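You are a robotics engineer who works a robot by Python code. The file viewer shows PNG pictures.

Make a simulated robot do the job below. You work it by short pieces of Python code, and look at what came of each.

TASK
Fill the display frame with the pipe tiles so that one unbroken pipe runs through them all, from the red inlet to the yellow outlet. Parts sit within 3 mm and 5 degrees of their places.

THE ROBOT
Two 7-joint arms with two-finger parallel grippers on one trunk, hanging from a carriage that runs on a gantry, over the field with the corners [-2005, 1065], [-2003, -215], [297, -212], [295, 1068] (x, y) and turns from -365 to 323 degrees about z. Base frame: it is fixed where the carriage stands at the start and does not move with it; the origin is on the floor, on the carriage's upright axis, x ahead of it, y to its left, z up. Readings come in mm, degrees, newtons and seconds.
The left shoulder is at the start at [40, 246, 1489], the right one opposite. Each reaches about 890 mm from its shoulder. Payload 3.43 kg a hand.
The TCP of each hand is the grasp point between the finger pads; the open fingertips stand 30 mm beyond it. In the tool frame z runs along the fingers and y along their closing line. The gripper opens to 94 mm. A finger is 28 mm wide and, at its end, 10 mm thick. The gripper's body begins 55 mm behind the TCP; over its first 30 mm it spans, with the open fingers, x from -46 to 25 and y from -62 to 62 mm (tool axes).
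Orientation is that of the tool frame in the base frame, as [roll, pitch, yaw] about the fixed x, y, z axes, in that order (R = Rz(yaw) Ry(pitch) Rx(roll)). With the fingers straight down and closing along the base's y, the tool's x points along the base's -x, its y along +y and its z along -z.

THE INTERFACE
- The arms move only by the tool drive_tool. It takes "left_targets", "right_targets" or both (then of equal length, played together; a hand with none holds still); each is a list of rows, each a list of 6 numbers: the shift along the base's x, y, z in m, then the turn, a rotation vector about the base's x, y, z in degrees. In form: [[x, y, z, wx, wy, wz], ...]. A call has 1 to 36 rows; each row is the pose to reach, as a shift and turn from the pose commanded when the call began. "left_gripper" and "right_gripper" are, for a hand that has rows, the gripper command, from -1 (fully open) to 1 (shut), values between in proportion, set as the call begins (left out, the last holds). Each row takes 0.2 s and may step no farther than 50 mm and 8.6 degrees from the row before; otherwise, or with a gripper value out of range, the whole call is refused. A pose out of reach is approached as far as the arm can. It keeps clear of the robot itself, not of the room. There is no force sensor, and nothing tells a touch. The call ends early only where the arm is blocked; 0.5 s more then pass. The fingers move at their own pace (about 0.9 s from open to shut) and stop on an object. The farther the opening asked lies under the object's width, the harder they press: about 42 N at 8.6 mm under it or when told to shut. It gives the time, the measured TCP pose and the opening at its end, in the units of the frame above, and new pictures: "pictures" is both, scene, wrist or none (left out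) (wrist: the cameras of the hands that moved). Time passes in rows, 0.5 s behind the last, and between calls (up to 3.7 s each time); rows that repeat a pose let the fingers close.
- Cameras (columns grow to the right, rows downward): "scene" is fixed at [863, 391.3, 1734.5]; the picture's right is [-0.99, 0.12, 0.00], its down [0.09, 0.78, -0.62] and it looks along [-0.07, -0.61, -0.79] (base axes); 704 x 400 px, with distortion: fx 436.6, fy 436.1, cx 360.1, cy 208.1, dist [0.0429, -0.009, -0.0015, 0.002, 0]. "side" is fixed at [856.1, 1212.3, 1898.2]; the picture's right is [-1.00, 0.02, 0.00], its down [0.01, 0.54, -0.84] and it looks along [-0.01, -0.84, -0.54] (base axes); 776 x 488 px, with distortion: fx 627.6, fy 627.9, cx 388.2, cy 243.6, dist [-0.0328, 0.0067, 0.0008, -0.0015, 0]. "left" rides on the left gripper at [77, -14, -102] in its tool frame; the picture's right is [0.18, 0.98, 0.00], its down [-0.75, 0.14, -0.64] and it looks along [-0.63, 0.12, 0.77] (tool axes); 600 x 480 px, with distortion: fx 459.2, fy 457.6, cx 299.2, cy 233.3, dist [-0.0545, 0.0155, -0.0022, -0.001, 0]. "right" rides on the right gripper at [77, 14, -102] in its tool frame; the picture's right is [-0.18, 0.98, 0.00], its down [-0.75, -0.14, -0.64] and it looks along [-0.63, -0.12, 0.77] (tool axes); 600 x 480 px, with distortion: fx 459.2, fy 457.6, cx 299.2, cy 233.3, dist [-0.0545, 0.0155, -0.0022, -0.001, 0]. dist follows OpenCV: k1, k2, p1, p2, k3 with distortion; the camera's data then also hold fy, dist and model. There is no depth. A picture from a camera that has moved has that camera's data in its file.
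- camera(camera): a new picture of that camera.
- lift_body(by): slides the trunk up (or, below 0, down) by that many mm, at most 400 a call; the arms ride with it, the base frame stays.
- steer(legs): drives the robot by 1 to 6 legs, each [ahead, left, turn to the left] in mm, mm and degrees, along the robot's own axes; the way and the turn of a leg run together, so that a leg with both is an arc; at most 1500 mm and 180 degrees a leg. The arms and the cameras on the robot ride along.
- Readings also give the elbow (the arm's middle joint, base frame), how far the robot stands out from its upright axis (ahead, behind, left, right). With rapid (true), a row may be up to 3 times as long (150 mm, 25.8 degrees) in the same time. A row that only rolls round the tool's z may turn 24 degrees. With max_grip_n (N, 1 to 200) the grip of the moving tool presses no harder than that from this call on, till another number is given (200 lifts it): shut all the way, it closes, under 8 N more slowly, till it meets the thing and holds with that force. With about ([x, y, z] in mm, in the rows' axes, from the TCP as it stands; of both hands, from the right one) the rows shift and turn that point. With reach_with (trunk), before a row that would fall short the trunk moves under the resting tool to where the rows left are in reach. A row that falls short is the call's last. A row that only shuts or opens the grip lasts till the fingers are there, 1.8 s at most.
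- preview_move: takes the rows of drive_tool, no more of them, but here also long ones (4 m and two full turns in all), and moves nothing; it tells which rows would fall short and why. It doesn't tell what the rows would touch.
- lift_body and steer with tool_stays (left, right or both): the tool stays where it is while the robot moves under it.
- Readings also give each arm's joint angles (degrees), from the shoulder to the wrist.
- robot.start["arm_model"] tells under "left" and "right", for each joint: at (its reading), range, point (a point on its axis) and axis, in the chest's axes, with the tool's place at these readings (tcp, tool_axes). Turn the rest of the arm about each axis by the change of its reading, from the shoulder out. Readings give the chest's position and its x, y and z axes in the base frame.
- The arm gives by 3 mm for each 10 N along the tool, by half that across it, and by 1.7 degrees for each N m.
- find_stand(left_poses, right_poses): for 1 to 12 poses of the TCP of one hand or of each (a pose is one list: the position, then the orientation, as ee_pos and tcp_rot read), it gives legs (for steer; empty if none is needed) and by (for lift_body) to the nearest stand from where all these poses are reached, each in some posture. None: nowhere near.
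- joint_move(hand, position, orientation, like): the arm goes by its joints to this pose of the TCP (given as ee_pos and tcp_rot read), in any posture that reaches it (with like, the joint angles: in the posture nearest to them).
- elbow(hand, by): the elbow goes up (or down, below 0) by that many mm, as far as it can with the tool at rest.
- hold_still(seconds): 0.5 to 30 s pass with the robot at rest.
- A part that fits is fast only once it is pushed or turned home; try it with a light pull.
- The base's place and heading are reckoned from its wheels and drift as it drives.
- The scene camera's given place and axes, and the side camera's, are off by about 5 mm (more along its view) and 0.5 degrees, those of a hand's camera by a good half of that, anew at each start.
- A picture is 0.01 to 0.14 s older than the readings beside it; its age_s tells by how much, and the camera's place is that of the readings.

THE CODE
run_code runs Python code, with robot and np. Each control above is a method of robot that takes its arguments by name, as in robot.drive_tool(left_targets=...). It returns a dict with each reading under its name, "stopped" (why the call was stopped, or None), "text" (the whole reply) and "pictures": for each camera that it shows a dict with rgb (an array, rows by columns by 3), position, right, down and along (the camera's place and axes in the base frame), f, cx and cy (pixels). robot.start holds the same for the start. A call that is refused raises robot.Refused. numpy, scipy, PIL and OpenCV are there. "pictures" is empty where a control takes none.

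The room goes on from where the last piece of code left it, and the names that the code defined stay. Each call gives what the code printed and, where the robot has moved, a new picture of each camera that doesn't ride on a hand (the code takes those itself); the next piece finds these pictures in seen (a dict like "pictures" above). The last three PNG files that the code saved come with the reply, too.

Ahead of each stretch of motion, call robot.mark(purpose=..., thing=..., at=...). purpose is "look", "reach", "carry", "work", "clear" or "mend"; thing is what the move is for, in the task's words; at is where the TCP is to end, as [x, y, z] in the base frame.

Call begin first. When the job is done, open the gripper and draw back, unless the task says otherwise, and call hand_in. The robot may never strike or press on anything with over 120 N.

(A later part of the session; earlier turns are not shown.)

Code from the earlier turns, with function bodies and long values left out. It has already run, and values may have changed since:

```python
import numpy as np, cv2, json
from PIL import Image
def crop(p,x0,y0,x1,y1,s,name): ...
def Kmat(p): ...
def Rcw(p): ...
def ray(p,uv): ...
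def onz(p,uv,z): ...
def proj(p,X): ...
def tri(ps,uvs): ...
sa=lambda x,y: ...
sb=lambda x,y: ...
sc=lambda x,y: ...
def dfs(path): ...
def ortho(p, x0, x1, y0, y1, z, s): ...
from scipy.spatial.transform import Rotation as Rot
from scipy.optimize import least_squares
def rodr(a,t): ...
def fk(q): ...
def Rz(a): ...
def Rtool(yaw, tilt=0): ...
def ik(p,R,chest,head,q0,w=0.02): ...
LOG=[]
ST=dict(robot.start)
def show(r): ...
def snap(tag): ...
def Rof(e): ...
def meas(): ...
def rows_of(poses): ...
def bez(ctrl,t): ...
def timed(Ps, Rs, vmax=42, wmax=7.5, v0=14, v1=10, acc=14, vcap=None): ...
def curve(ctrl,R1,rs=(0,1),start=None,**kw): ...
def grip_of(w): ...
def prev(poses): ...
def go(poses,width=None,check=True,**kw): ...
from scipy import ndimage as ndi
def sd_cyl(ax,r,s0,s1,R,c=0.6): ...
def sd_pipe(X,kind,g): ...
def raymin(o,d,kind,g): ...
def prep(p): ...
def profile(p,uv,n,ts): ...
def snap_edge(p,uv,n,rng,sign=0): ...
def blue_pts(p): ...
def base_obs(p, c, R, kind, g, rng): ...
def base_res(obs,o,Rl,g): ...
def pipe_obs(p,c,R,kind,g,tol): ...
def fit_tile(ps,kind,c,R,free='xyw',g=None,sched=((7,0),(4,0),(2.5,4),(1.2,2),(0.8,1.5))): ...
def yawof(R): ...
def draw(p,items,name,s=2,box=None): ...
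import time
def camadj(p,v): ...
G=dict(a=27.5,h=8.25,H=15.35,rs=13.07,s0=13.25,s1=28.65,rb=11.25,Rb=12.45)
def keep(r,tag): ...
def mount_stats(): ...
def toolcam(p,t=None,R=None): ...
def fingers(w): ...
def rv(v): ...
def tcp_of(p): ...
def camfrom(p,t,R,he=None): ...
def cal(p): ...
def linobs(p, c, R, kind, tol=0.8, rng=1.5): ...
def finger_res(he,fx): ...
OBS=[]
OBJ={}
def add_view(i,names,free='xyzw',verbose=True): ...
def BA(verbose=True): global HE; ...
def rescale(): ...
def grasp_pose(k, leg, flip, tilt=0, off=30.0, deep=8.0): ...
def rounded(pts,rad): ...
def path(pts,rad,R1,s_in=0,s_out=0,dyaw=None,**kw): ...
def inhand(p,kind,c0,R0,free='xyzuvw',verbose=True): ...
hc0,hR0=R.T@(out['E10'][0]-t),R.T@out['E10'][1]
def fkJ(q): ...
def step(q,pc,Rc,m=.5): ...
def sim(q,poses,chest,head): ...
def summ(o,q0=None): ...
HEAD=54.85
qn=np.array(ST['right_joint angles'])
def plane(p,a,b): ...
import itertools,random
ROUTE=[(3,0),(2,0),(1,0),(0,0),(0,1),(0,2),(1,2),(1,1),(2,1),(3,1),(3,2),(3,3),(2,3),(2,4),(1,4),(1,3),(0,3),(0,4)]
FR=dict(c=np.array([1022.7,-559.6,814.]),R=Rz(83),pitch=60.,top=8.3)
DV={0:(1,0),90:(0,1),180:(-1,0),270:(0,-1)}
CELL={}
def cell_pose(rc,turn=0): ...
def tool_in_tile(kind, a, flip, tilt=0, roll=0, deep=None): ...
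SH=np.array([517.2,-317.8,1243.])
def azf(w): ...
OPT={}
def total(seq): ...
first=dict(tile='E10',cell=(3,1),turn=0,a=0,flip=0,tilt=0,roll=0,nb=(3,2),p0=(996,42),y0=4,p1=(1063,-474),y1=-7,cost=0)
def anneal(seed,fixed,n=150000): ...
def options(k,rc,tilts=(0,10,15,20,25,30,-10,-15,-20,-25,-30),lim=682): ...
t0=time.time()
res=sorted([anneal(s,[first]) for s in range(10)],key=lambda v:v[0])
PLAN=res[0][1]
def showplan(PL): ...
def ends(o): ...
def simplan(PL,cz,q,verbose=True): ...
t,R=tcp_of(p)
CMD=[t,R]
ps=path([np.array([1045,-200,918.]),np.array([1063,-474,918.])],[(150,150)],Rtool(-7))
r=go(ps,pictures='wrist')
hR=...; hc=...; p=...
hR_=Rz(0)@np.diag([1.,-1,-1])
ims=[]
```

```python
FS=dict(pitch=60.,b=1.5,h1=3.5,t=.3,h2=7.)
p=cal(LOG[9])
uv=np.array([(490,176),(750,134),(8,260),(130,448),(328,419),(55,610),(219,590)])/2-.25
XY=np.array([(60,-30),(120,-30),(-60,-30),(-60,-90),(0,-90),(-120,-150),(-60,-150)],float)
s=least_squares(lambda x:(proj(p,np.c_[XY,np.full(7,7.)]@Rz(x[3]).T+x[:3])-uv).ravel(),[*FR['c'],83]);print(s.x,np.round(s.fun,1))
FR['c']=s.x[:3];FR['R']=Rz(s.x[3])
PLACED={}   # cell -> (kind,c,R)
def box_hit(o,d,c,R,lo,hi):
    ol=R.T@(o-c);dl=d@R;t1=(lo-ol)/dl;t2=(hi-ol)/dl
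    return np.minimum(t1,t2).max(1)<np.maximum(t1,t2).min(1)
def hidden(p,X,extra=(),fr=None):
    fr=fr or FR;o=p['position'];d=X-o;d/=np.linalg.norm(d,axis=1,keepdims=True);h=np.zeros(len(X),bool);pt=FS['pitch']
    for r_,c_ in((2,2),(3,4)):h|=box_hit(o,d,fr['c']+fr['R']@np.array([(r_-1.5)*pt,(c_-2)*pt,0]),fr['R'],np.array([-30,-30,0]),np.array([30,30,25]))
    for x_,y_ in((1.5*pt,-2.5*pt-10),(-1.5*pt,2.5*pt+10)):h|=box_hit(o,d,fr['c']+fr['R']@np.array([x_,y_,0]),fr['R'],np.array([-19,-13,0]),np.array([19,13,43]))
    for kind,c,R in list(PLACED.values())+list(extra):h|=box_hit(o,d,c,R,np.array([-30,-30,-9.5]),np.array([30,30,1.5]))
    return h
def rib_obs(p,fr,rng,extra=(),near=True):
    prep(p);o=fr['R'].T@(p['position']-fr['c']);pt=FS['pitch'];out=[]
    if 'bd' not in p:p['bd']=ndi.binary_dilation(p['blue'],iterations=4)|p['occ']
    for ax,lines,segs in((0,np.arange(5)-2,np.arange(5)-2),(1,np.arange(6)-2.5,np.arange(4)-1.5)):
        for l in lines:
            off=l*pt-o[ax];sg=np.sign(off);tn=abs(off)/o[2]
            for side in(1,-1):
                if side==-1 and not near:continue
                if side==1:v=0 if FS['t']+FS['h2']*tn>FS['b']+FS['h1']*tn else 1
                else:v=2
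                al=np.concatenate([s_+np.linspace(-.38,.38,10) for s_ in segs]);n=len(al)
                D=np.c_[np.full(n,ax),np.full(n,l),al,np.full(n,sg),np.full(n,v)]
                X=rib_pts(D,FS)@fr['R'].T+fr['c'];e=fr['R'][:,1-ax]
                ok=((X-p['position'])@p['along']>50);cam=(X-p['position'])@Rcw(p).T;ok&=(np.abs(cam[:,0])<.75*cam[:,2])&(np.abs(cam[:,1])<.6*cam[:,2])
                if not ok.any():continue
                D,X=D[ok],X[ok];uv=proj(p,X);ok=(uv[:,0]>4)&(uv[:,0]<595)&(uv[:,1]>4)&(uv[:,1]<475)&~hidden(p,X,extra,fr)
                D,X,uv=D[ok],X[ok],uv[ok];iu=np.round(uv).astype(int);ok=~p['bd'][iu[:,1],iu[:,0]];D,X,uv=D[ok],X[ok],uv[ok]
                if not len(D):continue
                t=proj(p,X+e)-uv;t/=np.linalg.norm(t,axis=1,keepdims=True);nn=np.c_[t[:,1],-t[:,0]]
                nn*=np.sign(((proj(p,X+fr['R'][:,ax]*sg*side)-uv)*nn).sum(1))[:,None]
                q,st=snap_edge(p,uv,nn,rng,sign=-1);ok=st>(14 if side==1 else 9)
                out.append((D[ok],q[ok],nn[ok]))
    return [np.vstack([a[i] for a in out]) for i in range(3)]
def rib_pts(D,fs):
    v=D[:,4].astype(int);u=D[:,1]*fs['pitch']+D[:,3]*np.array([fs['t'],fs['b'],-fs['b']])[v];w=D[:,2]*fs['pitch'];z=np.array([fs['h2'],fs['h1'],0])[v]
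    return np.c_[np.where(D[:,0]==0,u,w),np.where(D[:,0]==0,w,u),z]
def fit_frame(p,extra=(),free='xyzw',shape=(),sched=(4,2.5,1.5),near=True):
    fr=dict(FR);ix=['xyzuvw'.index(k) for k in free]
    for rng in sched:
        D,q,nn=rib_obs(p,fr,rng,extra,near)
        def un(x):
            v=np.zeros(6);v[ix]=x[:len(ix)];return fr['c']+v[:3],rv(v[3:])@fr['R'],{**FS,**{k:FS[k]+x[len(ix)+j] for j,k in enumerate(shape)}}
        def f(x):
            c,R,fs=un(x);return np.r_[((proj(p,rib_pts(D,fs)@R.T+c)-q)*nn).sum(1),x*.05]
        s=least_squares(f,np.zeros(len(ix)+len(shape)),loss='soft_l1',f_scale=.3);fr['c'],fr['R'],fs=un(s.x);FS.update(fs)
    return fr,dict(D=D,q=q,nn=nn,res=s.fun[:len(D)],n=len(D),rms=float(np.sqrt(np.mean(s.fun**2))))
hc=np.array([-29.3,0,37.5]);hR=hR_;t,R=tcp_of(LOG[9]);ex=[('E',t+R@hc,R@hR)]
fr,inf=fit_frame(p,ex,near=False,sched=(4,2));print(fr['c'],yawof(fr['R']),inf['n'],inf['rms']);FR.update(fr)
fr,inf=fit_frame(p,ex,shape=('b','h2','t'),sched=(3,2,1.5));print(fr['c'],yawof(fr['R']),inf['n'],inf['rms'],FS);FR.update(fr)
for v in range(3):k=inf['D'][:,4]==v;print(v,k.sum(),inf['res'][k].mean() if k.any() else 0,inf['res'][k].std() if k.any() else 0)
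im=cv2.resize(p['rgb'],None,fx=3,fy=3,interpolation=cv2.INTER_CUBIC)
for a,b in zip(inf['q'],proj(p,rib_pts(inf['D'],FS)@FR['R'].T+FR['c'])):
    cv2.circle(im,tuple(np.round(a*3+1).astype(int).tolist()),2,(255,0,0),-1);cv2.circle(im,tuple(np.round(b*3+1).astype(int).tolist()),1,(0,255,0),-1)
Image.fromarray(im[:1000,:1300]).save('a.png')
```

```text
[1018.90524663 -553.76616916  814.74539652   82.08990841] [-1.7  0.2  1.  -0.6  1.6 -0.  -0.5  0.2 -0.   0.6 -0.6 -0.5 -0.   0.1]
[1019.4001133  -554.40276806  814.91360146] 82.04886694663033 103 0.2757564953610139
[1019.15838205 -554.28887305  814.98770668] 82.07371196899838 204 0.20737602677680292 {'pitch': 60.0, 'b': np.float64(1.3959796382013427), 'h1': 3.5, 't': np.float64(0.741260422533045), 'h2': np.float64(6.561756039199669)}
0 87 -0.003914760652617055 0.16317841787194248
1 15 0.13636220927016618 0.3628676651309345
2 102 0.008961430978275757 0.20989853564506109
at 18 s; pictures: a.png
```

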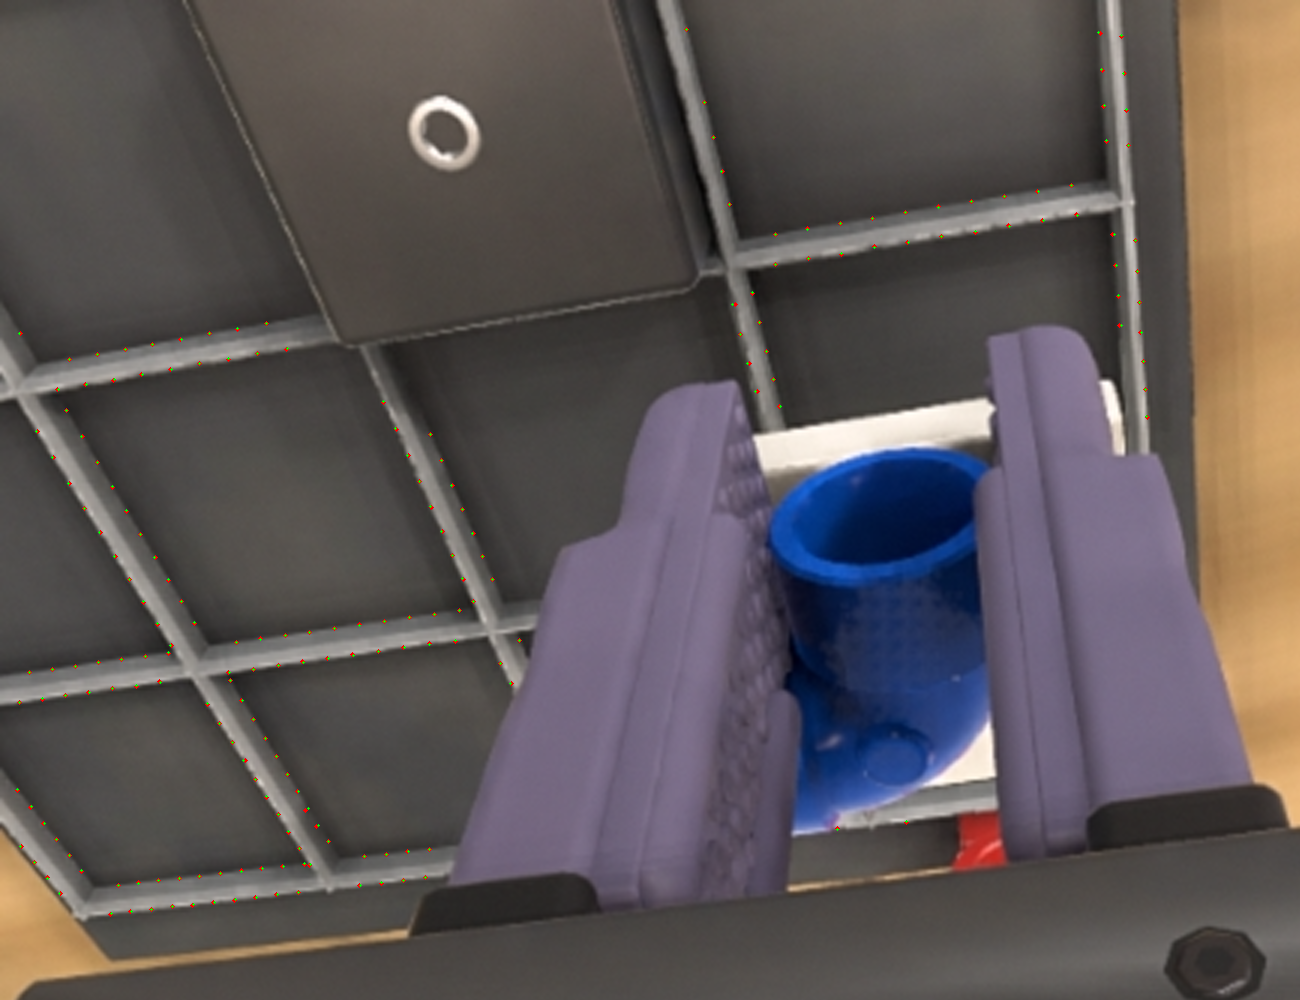

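```python
def tcp_for(rc,hc,hR,turn=0,fr=None):
    fr=fr or FR
    c=fr['c']+fr['R']@np.array([(rc[0]-1.5)*FS['pitch'],(rc[1]-2)*FS['pitch'],G['h']]);R=fr['R']@Rz(CELL[rc][1]+turn)
    Rt=R@hR.T;return c-Rt@hc,Rt
def in_cell(rc,c,R,turn=0,fr=None):
    fr=fr or FR
    d=fr['R'].T@(c-fr['c'])-np.array([(rc[0]-1.5)*FS['pitch'],(rc[1]-2)*FS['pitch'],G['h']])
    return d,Rot.from_matrix(fr['R'].T@R@Rz(-CELL[rc][1]-turn)).as_rotvec(degrees=True)
t,R=tcp_of(LOG[9]);print('act-cmd',t-CMD[0],Rot.from_matrix(R@CMD[1].T).as_rotvec(degrees=True))
T,Rt=tcp_for((3,1),hc,hR);print(T,in_cell((3,1),t+R@hc,R@hR))
CMD=[t,R]
robot.mark(purpose='carry',thing='elbow pipe tile into its cell',at=[float(v) for v in T])
r=go(curve([T+[0,0,40],T+[0,0,28],T+[0,0,11]],Rt,rs=(0,.5),vmax=25,v1=6,acc=8),pictures='wrist')
p=keep(r,'low31');t,R=tcp_of(p);q=cal(p)
fr,inf=fit_frame(q,[('E',t+R@hc,R@hR)]);print(fr['c'],yawof(fr['R']),inf['n'],inf['rms'])
print('act-cmd',t-CMD[0],'tile in cell',in_cell((3,1),t+R@hc,R@hR,fr=fr))
def grid(fr):
    pt=FS['pitch'];s=np.linspace(0,1,25)[:,None];o=[]
    for l in np.arange(5)-2:o.append((np.array([l*pt,-2.5*pt,FS['h2']])+s*[0,5*pt,0])@fr['R'].T+fr['c'])
    for l in np.arange(6)-2.5:o.append((np.array([-2*pt,l*pt,FS['h2']])+s*[4*pt,0,0])@fr['R'].T+fr['c'])
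    return o
def clipg(q,gs):
    o=[]
    for g_ in gs:
        cam=(g_-q['position'])@Rcw(q).T;k=(np.abs(cam[:,0])<.9*cam[:,2])&(np.abs(cam[:,1])<.75*cam[:,2])
        if k.sum()>1:o.append(g_[k])
    return o
draw(q,[('E',t+R@hc,R@hR)]+clipg(q,grid(fr)),'a.png')
```

```text
act-cmd [-1.09099913 -1.05014896 -1.29390237] [ 0.08445036  0.19399594 -0.10351129]
[1061.97599248 -469.38220525  860.81733168] (array([-5.16488608, -0.57870161, 55.78526458]), array([ 0.20332337, -0.05853762,  0.82277569]))
rows 3 err [0.9 0.3 1.1] [0.  0.2 0.2]
stopped None | t 19.5 | right_ee_pos [1062.9 -469.1  872.9] | right_tcp_rot [180.   -0.2 172.3] | right_width 25.8 | right_joint angles [  94.8   95.  -117.7   61.   -69.8   10.6  120.5] | right_elbow [ 795.5 -514.8 1230.4] | robot x, y, heading [ 295.8 -205.4   54.6] | chest position [ 292.2 -208.6 1246.6] | 
[1019.05185592 -554.55946075  815.33679318] 82.03154555886907 98 0.2300555690915862
act-cmd [-0.02310661 -0.51872854  1.38021609] tile in cell (array([-0.08487659,  0.10003539, 11.9140005 ]), array([0.22959752, 0.0171429 , 0.27049886]))
at 19 s; pictures: scene, side, a.png
```

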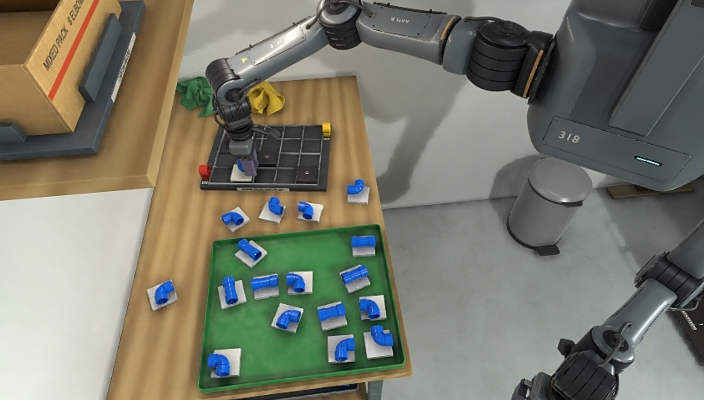

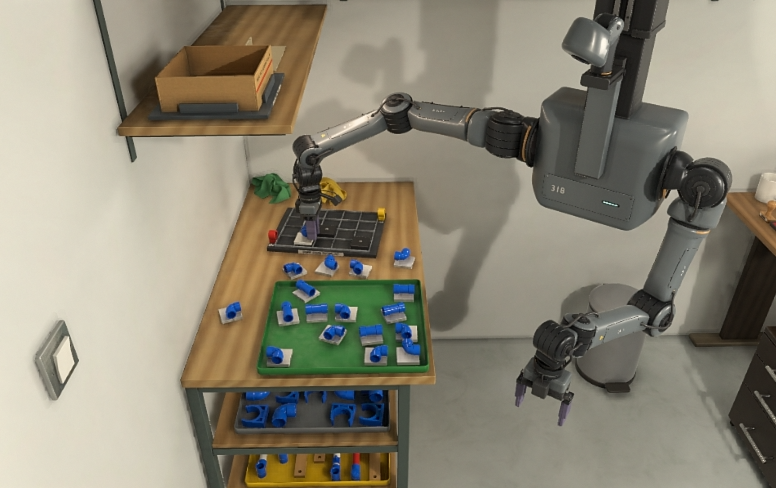

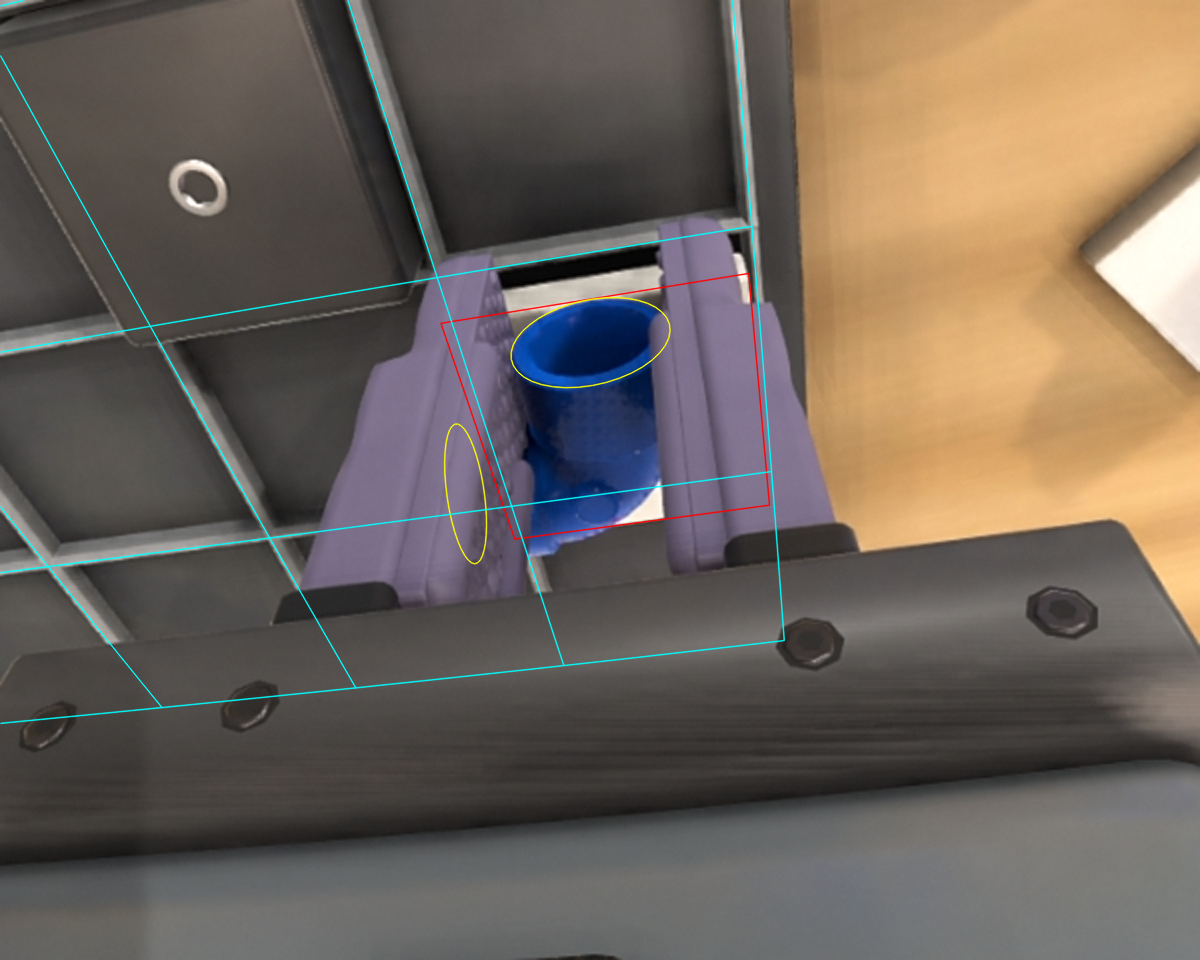

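```python
r=go([(CMD[0]+[0,0,-7.5],CMD[1]),(CMD[0]+[0,0,-12.5],CMD[1])],pictures='wrist')
p=keep(r,'seat31');t,R=tcp_of(p);q=cal(p)
fr,inf=fit_frame(q,[('E',t+R@hc,R@hR)]);print(fr['c'],yawof(fr['R']),inf['n'],inf['rms'])
print('act-cmd',t-CMD[0],'tile in cell',in_cell((3,1),t+R@hc,R@hR,fr=fr))
draw(q,[('E',t+R@hc,R@hR)]+clipg(q,grid(fr)),'a.png',4,(150,60,450,310))
```

```text
rows 2 err [2.  1.4 3.4] [0.1 0.2 0.3]
stopped None | t 20.2 | right_ee_pos [1064.  -468.   862.7] | right_tcp_rot [179.9  -0.2 172.4] | right_width 25.8 | right_joint angles [  93.4   94.  -119.6   60.6  -66.8   12.5  121.7] | right_elbow [ 795.2 -507.2 1230.2] | robot x, y, heading [ 295.8 -205.4   54.6] | chest position [ 292.4 -208.8 1246.7] | 
[1019.49326811 -553.59217431  815.72269911] 82.06707328859704 78 0.23112531598277306
act-cmd [1.17541994 1.01167041 3.22293655] tile in cell (array([ 0.67825115, -0.63513389,  0.87710571]), array([ 0.21773561, -0.10936014,  0.34314613]))
at 20 s; pictures: scene, side, a.png
```

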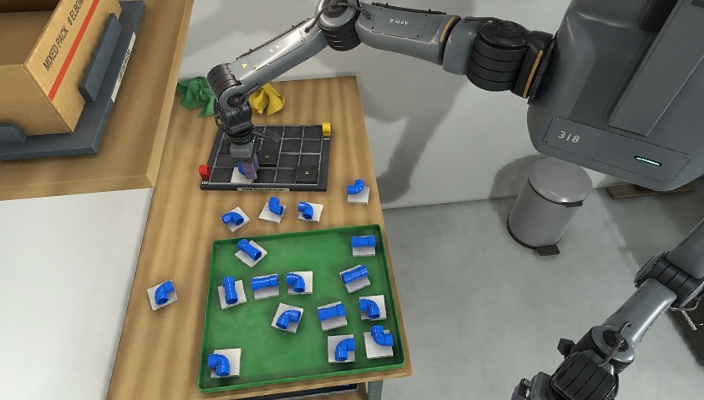

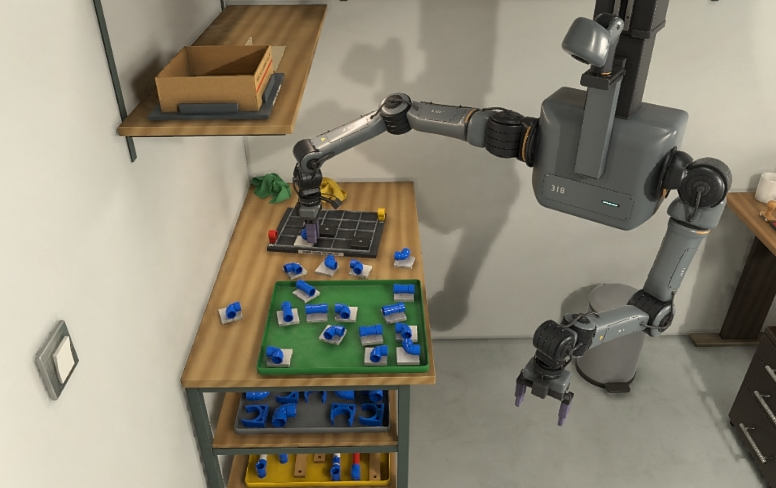

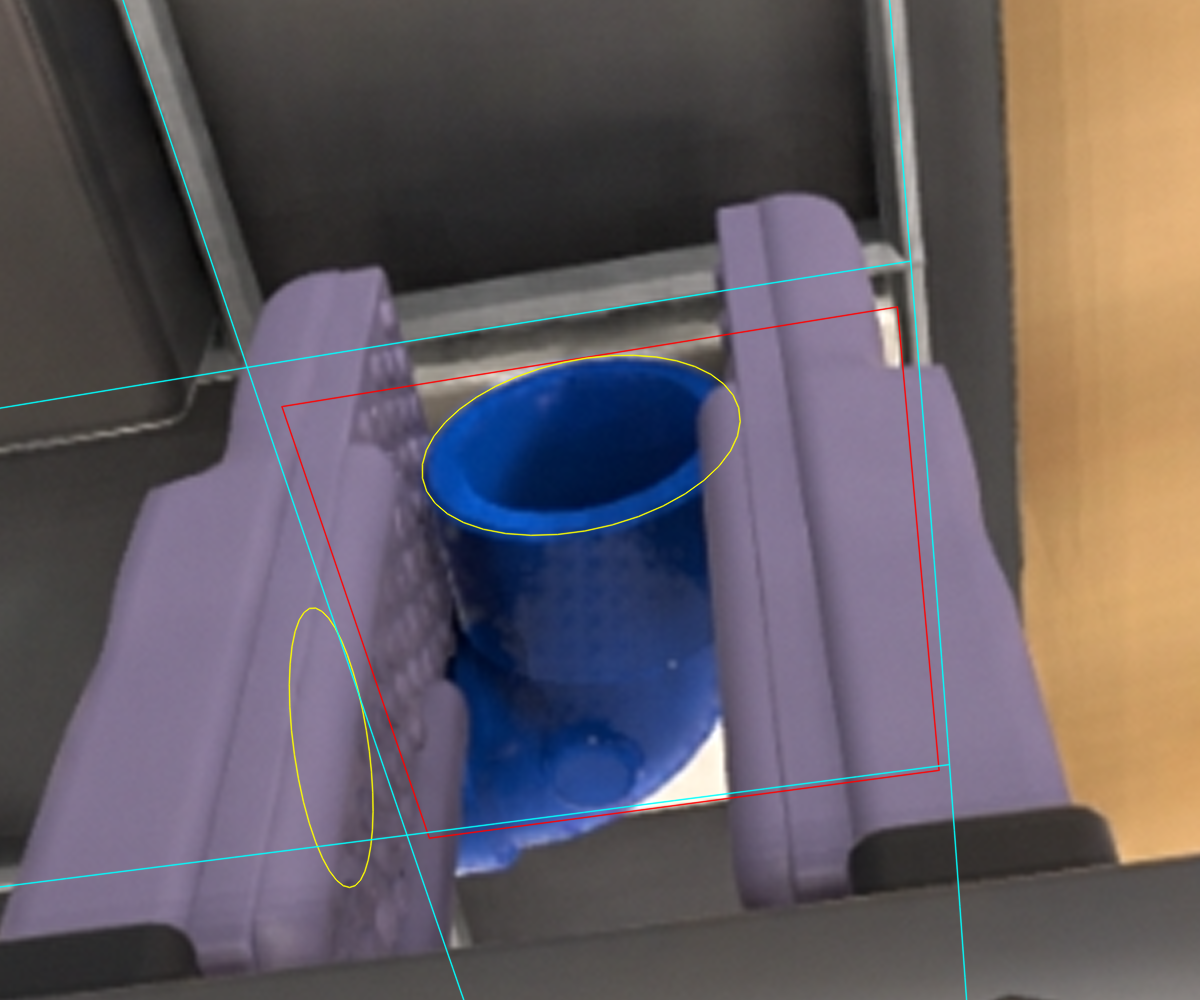

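```python
def fit_prior(q,kind,c0,R0,sig,sched=((2,3),(1.2,2),(.7,1.5))):
    sig=np.array(sig,float);x=np.zeros(6)
    un=lambda x:(c0+x[:3],rv(x[3:])@R0)
    for tol,rng in sched:
        c,R=un(x);(_,d),bo=pipe_obs(q,c,R,kind,G,tol),base_obs(q,c,R,kind,G,rng)
        def f(x):
            c2,R2=un(x);o=R2.T@(q['position']-c2)
            e=np.r_[raymin(o,d@R2,kind,G) if len(d) else [],base_res(bo,o,R2,G)];k=tol/4
            return np.r_[np.sign(e)*np.sqrt(2*k*(np.sqrt(k*k+e*e)-k)),.4*x/sig]
        s=least_squares(f,x,max_nfev=12,jac=lambda x:np.array([(f(x+e*.03)-f(x-e*.03))/.06 for e in np.eye(6)]).T);x=s.x
    return *un(x),x,len(s.fun)-6,float(np.sqrt(np.mean(s.fun[:-6]**2))) if len(s.fun)>6 else 9
def tcam(p):prep(p);blue_pts(p);return camfrom(p,np.zeros(3),np.eye(3))
def yaw_t(R):return float(np.degrees(np.arctan2(-R[0,1],R[1,1])))
YAW=[-7.]
def nearyaw(R,y):return y+((yaw_t(R)-y+180)%360-180)
def NAME(o):return 'elbow pipe tile' if o['tile'][0]=='E' else 'straight pipe tile'
def lst(v):return [float(round(a,1)) for a in v]
def hover_of(o):
    (a,Ra),_=ends(o);look=Rz(yaw_t(Ra))@np.array([1.,0,0]);back=(25 if o['tile'][0]=='E' else 12) if o['flip'] else 0
    return a-Ra[:,2]*55-look*back,Ra
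def carry_path(o,a,Ra,T,Rt,up,y0):
    save=list(CMD);CMD[:]=a,Ra
    top=T+[0,0,60];l0=a+[0,0,top[2]-a[2]-2]
    ps=path([l0,top,T+[0,0,up]],[(35,70),(70,max(1,min(35,60-up)))],Rt,s_in=42,s_out=max(0,50-up)+8,dyaw=nearyaw(Rt,o['y1'])-y0)
    CMD[:]=save;return ps
def release(o):
    robot.mark(purpose='clear',thing=NAME(o),at=lst(CMD[0]-CMD[1][:,2]*45))
    r=go([tuple(CMD)],width=41,pictures='wrist',check=False);p=keep(r,'open%d%d'%o['cell']);q=cal(p);t,R=tcp_of(p)
    kind=o['tile'][0];c,Rr,x,n,rms=fit_prior(q,kind,t+R@HOLD[0],R@HOLD[1],[1.5,1.5,1.5,1,1,2])
    fr,inf=fit_frame(q,[(kind,c,Rr)],sched=(3,1.5));d,w=in_cell(o['cell'],c,Rr,o['turn'],fr)
    print('released: in cell',np.round(d,2),np.round(w,2),'n',n,round(rms,2),'frame',np.round(fr['c']-FR['c'],1),inf['n'],round(inf['rms'],2))
    PLACED[o['cell']]=(kind,FR['c']+FR['R']@(d+[(o['cell'][0]-1.5)*60,(o['cell'][1]-2)*60,G['h']]),FR['R']@Rz(CELL[o['cell']][1]+o['turn']+w[2]))
    draw(q,[(kind,c,Rr)]+clipg(q,grid(fr)),'a.png',2,(0,0,600,340));return d,w
def approach(o,dry=False):
    h,Ra=hover_of(o);(a,_),(b,Rb)=ends(o);y0=nearyaw(Ra,o['y0'])
    z=CMD[1][:,2];l0=CMD[0]-z*(52/-z[2]);mid=h+(CMD[0]-h)*[1,1,0]/np.linalg.norm((CMD[0]-h)[:2])*45;mid[2]=max(h[2]+4,l0[2]-5)
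    ps=path([l0,mid,h],[(26,60),(60,45)],Ra,s_in=32,s_out=0,dyaw=y0-nearyaw(CMD[1],YAW[0]))
    cp=carry_path(o,a,Ra,b,Rb,0,y0);allp=ps+[(a,Ra)]+cp
    if len(allp)>36:allp=ps+[(a,Ra)]+cp[1:-1:2]+[cp[-1]]
    t=prev(allp[:36]);print('whole:',t)
    if dry or 'every row' not in t:return False
    robot.mark(purpose='reach',thing=NAME(o),at=lst(a))
    r=go(ps,pictures='wrist',check=False);YAW[0]=y0
    return look_tile(o,keep(r,'hov'+o['tile']))
def look_tile(o,p):
    k=o['tile'];q=cal(p);c,R,_=OBJ[k]
    c2,R2,inf=fit_tile([q],k[0],c,R,free='xyw',sched=((8,0),(5,0),(3,4)))
    c2,R2,x,n,rms=fit_prior(q,k[0],c2,R2,[5,5,1.5,.3,.3,5])
    print(k,'seen',np.round(c2,1),round(yawof(R2),1),'moved',np.round(c2-c,1),n,round(rms,2))
    draw(q,[(k[0],c2,R2)],'b.png',2,(0,0,600,340))
    if n<70 or rms>.28:print('POOR FIT');return False
    lo=linobs(q,c2,R2,k[0]);OBS.append((len(LOG)-1,k,*lo))
    OBJ[k][0],OBJ[k][1]=c2,Rz(yawof(R2));t,R=tcp_of(p);print('act-cmd',np.round(t-CMD[0],1));CMD[:]=t,R
    return True
HOLD=[hc,hR]
d,w=release(PLAN[0]);del OBJ['E10'];OBS=[o for o in OBS if o[1]!='E10']
if np.abs(d[:2]).max()<1.5 and d[2]<2: approach(PLAN[1])
```

```text
rows 1 err [1.5 1.6 2.6] [0.1 0.2 0.3]
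stopped None | t 20.9 | right_ee_pos [1063.5 -467.8  861.9] | right_tcp_rot [179.9  -0.2 172.4] | right_width 40.9 | right_joint angles [  93.3   93.9 -119.8   60.6  -66.6   12.6  121.8] | right_elbow [ 796.8 -509.4 1230.7] | robot x, y, heading [ 295.9 -205.4   54.6] | chest position [ 292.3 -208.5 1246.6] | 
released: in cell [ 0.81 -0.88  0.55] [-0.21 -0.35  0.4 ] n 103 0.15 frame [0.7 0.5 0.8] 74 0.2
whole: every row is in reach
rows 11 err [0.4 0.6 3.9] [-0.   0.1  0.1]
stopped None | t 23.6 | right_ee_pos [1026.8 -111.9  909.5] | right_tcp_rot [-1.72e+02 -1.00e-01 -1.76e+02] | right_width 40.9 | right_joint angles [  94.3   55.7 -113.5   63.9  -79.9    6.9  149.1] | right_elbow [ 858.1 -295.7 1252.3] | robot x, y, heading [ 295.8 -205.4   54.6] | chest position [ 292.5 -209.4 1245.9] | 
S4 seen [1026.8 -123.8  812.8] 4.1 moved [ 0.6 -0.5 -0.1] 239 0.16
act-cmd [ 0.4 -0.1  3.2]
at 24 s; pictures: scene, side, a.png, b.png
```

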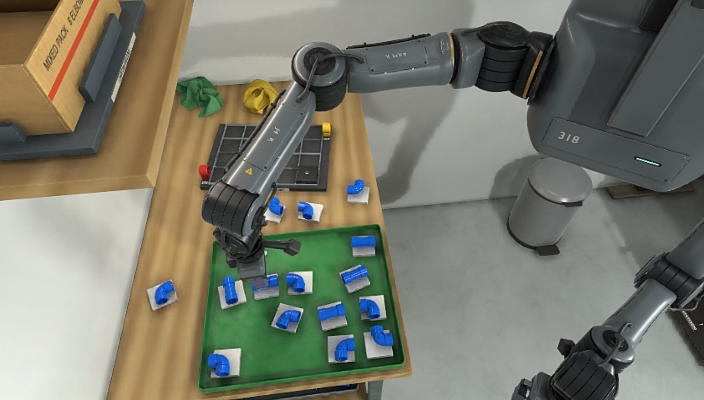

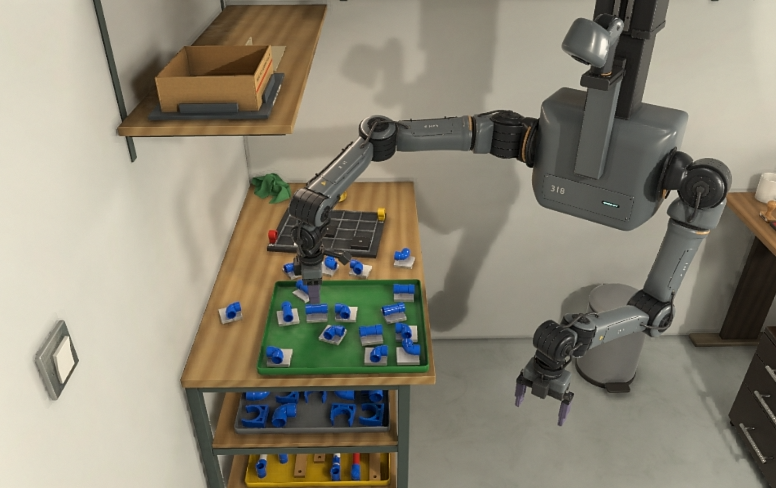

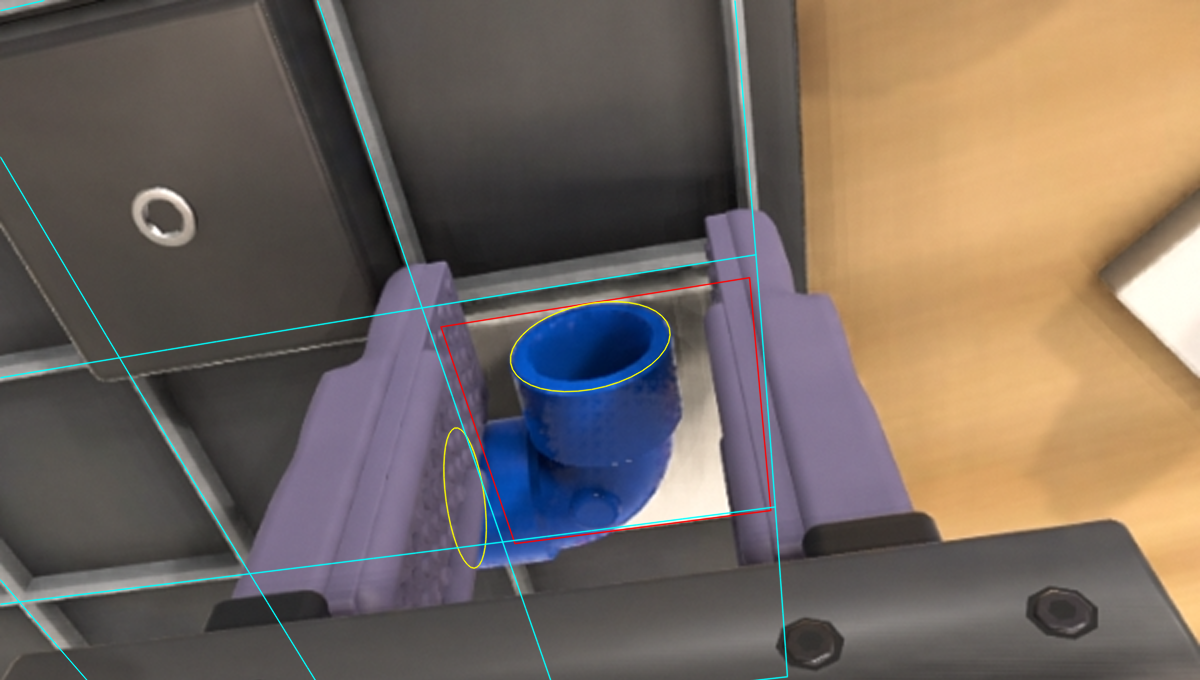

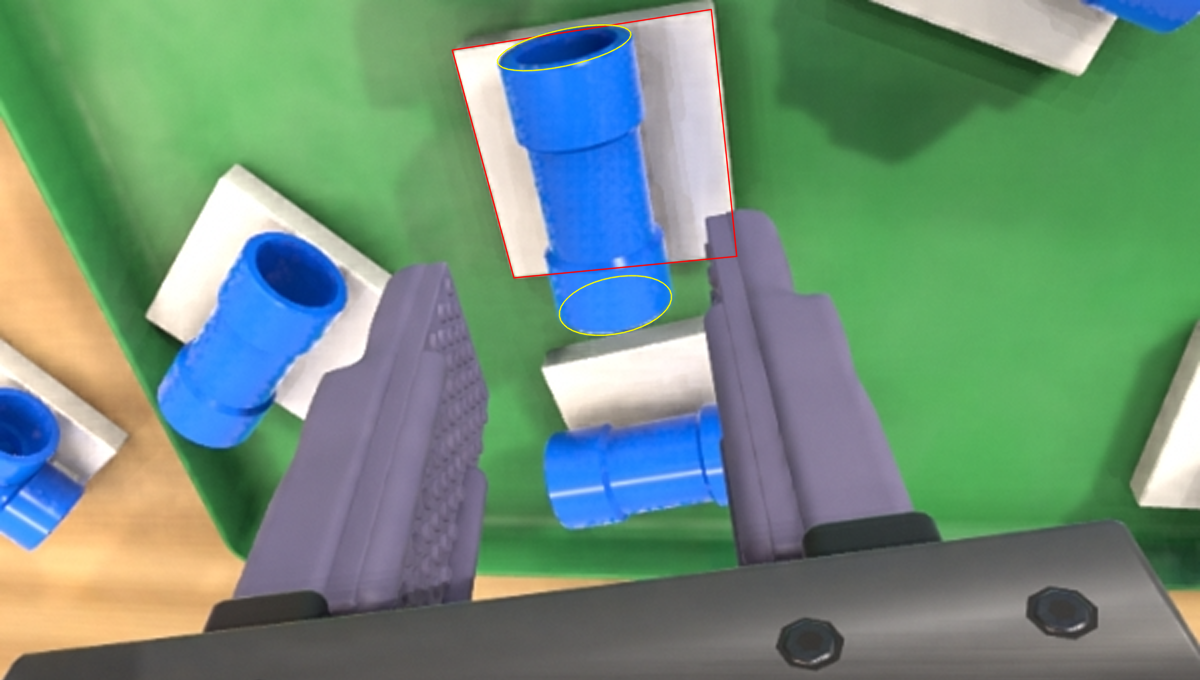

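```python
def grasp(o):
    global HOLD
    k=o['tile'];kind=k[0];(a,Ra),(b,Rb)=ends(o);z=Ra[:,2]
    ps=curve([a-z*42,a-z*24,a],Ra,rs=(0,.5),vmax=28,v1=7,acc=10)
    t=prev((ps+carry_path(o,a,Ra,b,Rb,0,YAW[0]))[:36])
    if 'every row' not in t:print(t);return False
    robot.mark(purpose='reach',thing=NAME(o),at=lst(a))
    r=go(ps,pictures='wrist',check=False);p=keep(r,'at'+k);q=cal(p);t,R=tcp_of(p)
    c,Rr,x,n,rms=fit_prior(q,kind,OBJ[k][0],OBJ[k][1],[1.5,1.5,1.2,.3,.3,1]);hc,hR=R.T@(c-t),R.T@Rr
    tn,Rn=tool_in_tile(kind,o['a'],o['flip'],o['tilt'],o['roll']);err=hR.T@(-hc)-tn;err=Rz(-o['a'])@err
    print('tool off in tile (along sleeve, across, up)',np.round(err,2),'moved',np.round(x,1),n,round(rms,2),'act-cmd',np.round(t-CMD[0],1))
    if abs(err[1])>3.5 or abs(err[0])>3 or abs(err[2])>3 or r['stopped']:
        draw(q,[(kind,c,Rr)],'b.png',2,(0,0,600,340));print('CHECK');return False
    return close(o,hc,hR,t,R)
def close(o,hc,hR,t,R):
    global HOLD
    k=o['tile'];kind=k[0]
    # expected seat once the pads have centred the sleeve
    e=hR@Rz(o['a'])[:,0];up=hR[:,2];m=hc+e*21+up*G['H'];lat=np.cross(up,e)
    Q=rodr(up,-e[1]/lat[1]);hR2=Q@hR;hc2=m+Q@(hc-m)-lat*m[1]/lat[1]
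    r=go([tuple(CMD)],width=14,pictures='wrist',check=False);p=keep(r,'grip'+k)
    c,Rr,x,n,rms=fit_prior(tcam(p),kind,hc2,hR2,[.5,.4,.5,.3,.3,.3],sched=((1.5,2),(.8,1.5)))
    print('held',np.round(c,2),'vs expected',np.round(x,2),n,round(rms,2));HOLD=[c,Rr]
    draw(tcam(p),[(kind,c,Rr)],'b.png',3,(130,0,470,330));CMD[:]=tcp_of(p)
    return 24.5<r['right_width']<27.5
def look_cell(o,p,name='c.png'):
    kind=o['tile'][0];t,R=tcp_of(p);q=cal(p)
    c,Rr,x,n,rms=fit_prior(tcam(p),kind,HOLD[0],HOLD[1],[.5,.4,.5,.3,.3,.3],sched=((1.5,2),(.8,1.5)))
    me=(kind,t+R@HOLD[0],R@HOLD[1]);fr,inf=fit_frame(q,[me]);d,w=in_cell(o['cell'],*me[1:],o['turn'],fr)
    print('in cell',np.round(d,2),np.round(w,2),'| frame',np.round(fr['c']-FR['c'],1),round(yawof(fr['R']),2),inf['n'],round(inf['rms'],2),'| slip',np.round(x,1),n,round(rms,2),'| act-cmd',np.round(t-CMD[0],1))
    draw(q,[me]+clipg(q,grid(fr)),name,2,(0,0,600,340))
    p['fr']=fr;p['finf']=inf
    return dict(fr=fr,d=d,w=w,t=t,R=R,n=inf['n'],rms=inf['rms'],slip=x)
def linked(o):
    i=ROUTE.index(o['cell']);return i in(0,17) or ROUTE[i-1] in PLACED or ROUTE[i+1] in PLACED
def carry(o,up=None):
    global LC
    up=up or (44 if linked(o) else 26)
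    T,Rt=tcp_for(o['cell'],*HOLD,o['turn'])
    robot.mark(purpose='carry',thing=NAME(o)+' to its cell in the display frame',at=lst(T))
    r=go(carry_path(o,CMD[0],CMD[1],T,Rt,up,YAW[0]),pictures='wrist')
    if not r:return False
    YAW[0]=nearyaw(Rt,o['y1']);OBJ.pop(o['tile'],None)
    LC=look_cell(o,keep(r,'hov%d%d'%o['cell']));return True
o=PLAN[1]
if grasp(o): carry(o)
```

```text
rows 4 err [1.6 3.4 0.1] [ 0.1  0.1 -0.1]
stopped None | t 24.8 | right_ee_pos [1041.1 -116.3  851.1] | right_tcp_rot [-1.721e+02 -1.000e-01 -1.760e+02] | right_width 40.9 | right_joint angles [  88.2   51.9 -117.5   56.   -71.8   10.6  147. ] | right_elbow [ 852.9 -272.5 1220.8] | robot x, y, heading [ 295.8 -205.4   54.6] | chest position [ 292.  -208.5 1246.1] | 
tool off in tile (along sleeve, across, up) [0.96 2.01 0.53] moved [ 0.3  0.7 -1.2  0.1 -0.2  0. ] 246 0.17 act-cmd [ 1.   2.8 -0.6]
rows 1 err [1.8 3.1 0.3] [ 0.1  0.1 -0.1]
stopped None | t 25.7 | right_ee_pos [1041.3 -116.6  851.3] | right_tcp_rot [-1.721e+02 -1.000e-01 -1.760e+02] | right_width 25.1 | right_joint angles [  88.2   51.9 -117.5   56.   -71.8   10.6  147. ] | right_elbow [ 852.9 -272.5 1220.8] | robot x, y, heading [ 295.8 -205.4   54.6] | chest position [ 292.  -208.6 1246. ] | 
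held [14.04  2.09 39.05] vs expected [ 0.26 -0.05  0.1   0.   -0.02  0.12] 188 0.12
rows 15 err [ 1.6 -1.5  1.7] [ 0.3 -0.1 -0.3]
stopped None | t 29.2 | right_ee_pos [1134.1 -587.5  889.9] | right_tcp_rot [-172.     0.   -98.1] | right_width 25.1 | right_joint angles [  80.7   84.1 -128.5   27.2  -52.7   37.8   22.8] | right_elbow [ 821.2 -463.9 1218.2] | robot x, y, heading [ 295.8 -205.4   54.6] | chest position [ 292.1 -208.5 1246.6] | 
in cell [ 0.58  0.06 23.99] [-0.1  -0.27 -0.23] | frame [ 0.6 -1.1  3.8] 82.06 51 0.59 | slip [ 0.1  0.2 -0.5  0.2  0.1  0.3] 163 0.17 | act-cmd [ 0.6 -0.7  1.9]
at 29 s; pictures: scene, side, b.png, c.png
```

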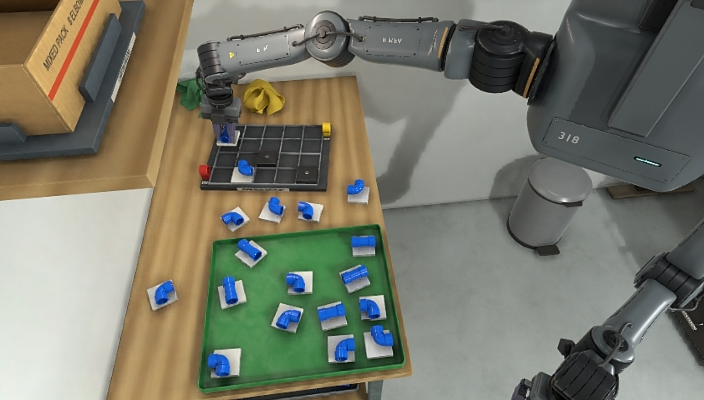

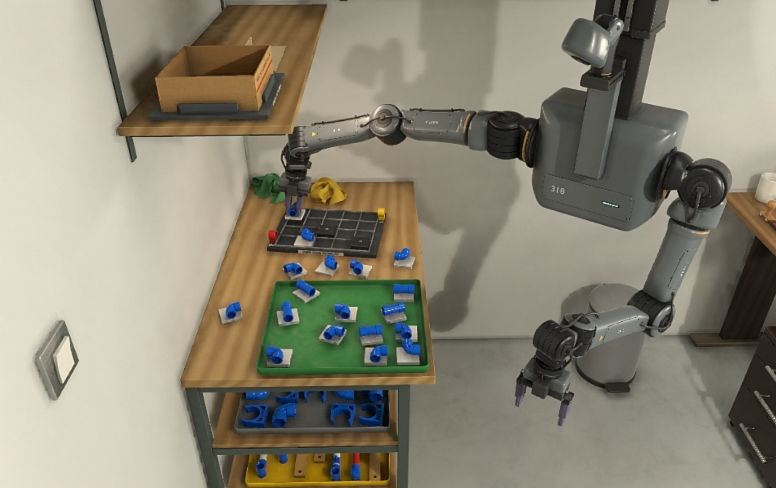

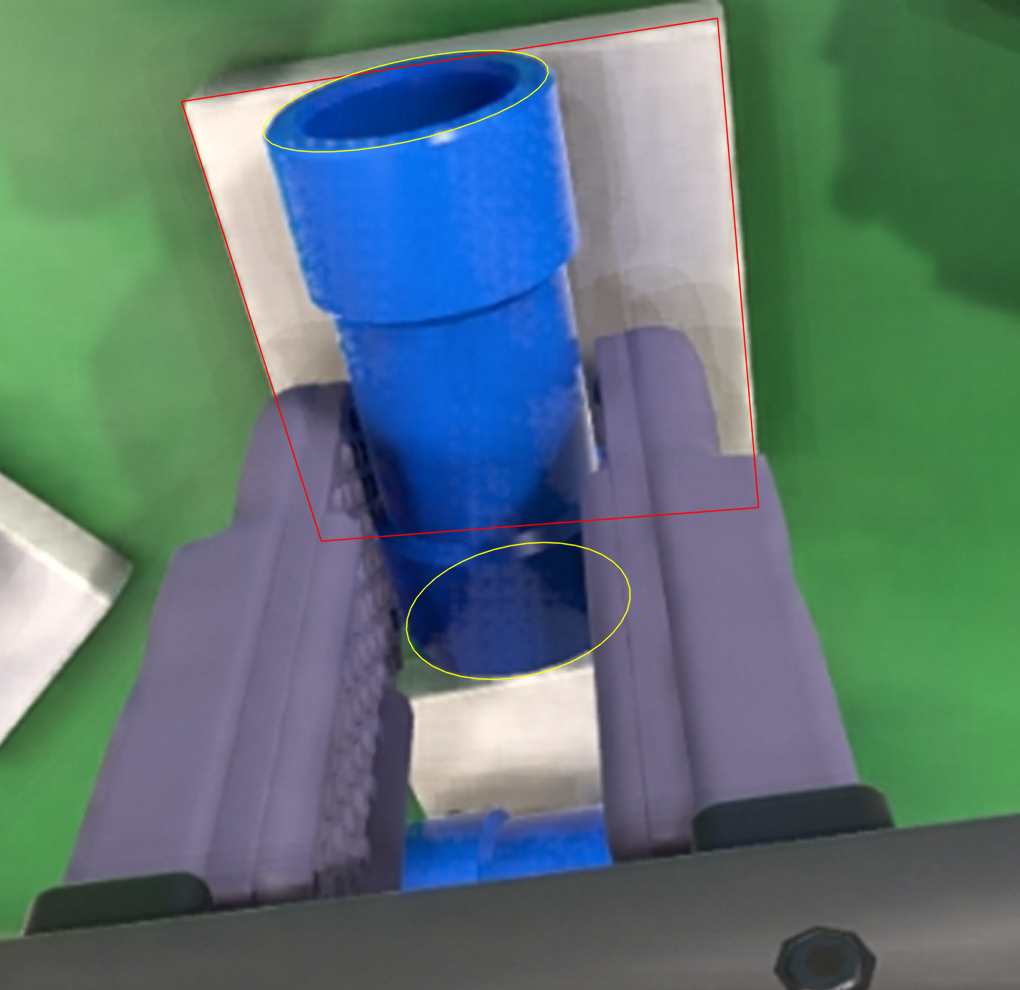

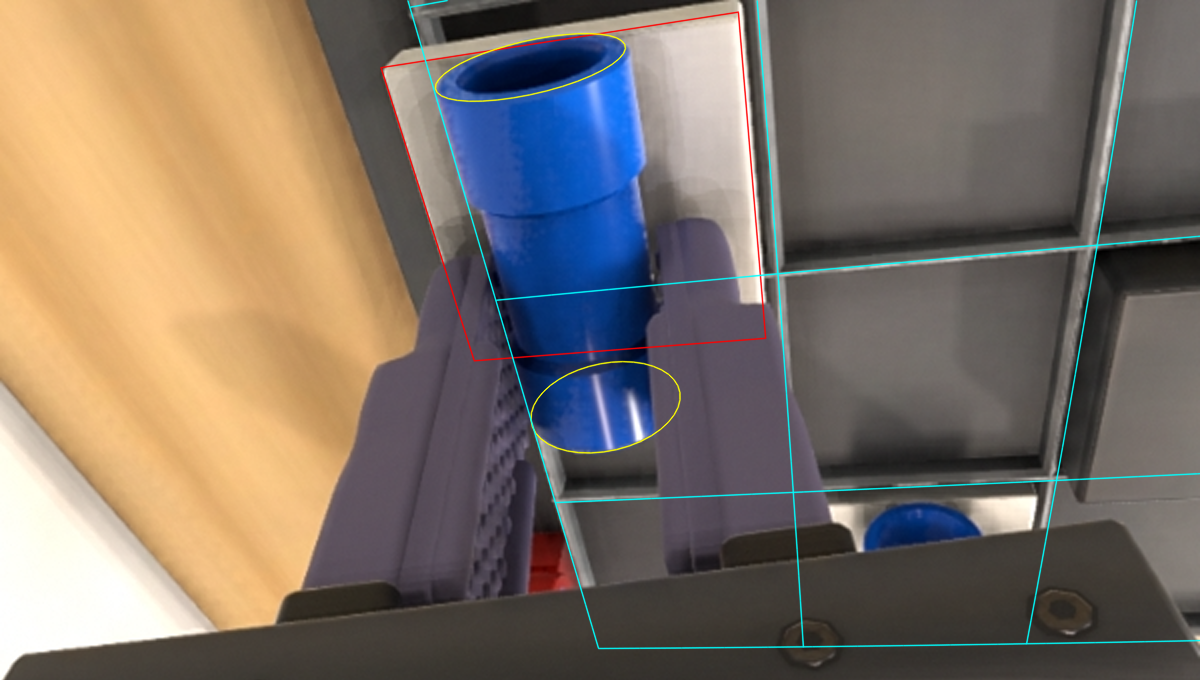

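```python
p=LOG[-1];q=cal(p);inf=p['finf']
im=cv2.resize(np.clip(p['rgb'].astype(float)*1.3,0,255).astype(np.uint8),None,fx=5,fy=5,interpolation=cv2.INTER_CUBIC)
Image.fromarray(im[:1400,1750:]).save('a.png')
D,qq,nn=rib_obs(q,FR,4,[('S',LC['t']+LC['R']@HOLD[0],LC['R']@HOLD[1])])
for a,b in zip(qq,proj(q,rib_pts(D,FS)@FR['R'].T+FR['c'])):
    cv2.circle(im,tuple(np.round(a*5+2).astype(int).tolist()),3,(255,0,0),-1);cv2.circle(im,tuple(np.round(b*5+2).astype(int).tolist()),2,(0,255,0),-1)
Image.fromarray(im[:1400,1750:]).save('b.png')
```

```text
at 29 s; pictures: a.png, b.png
```

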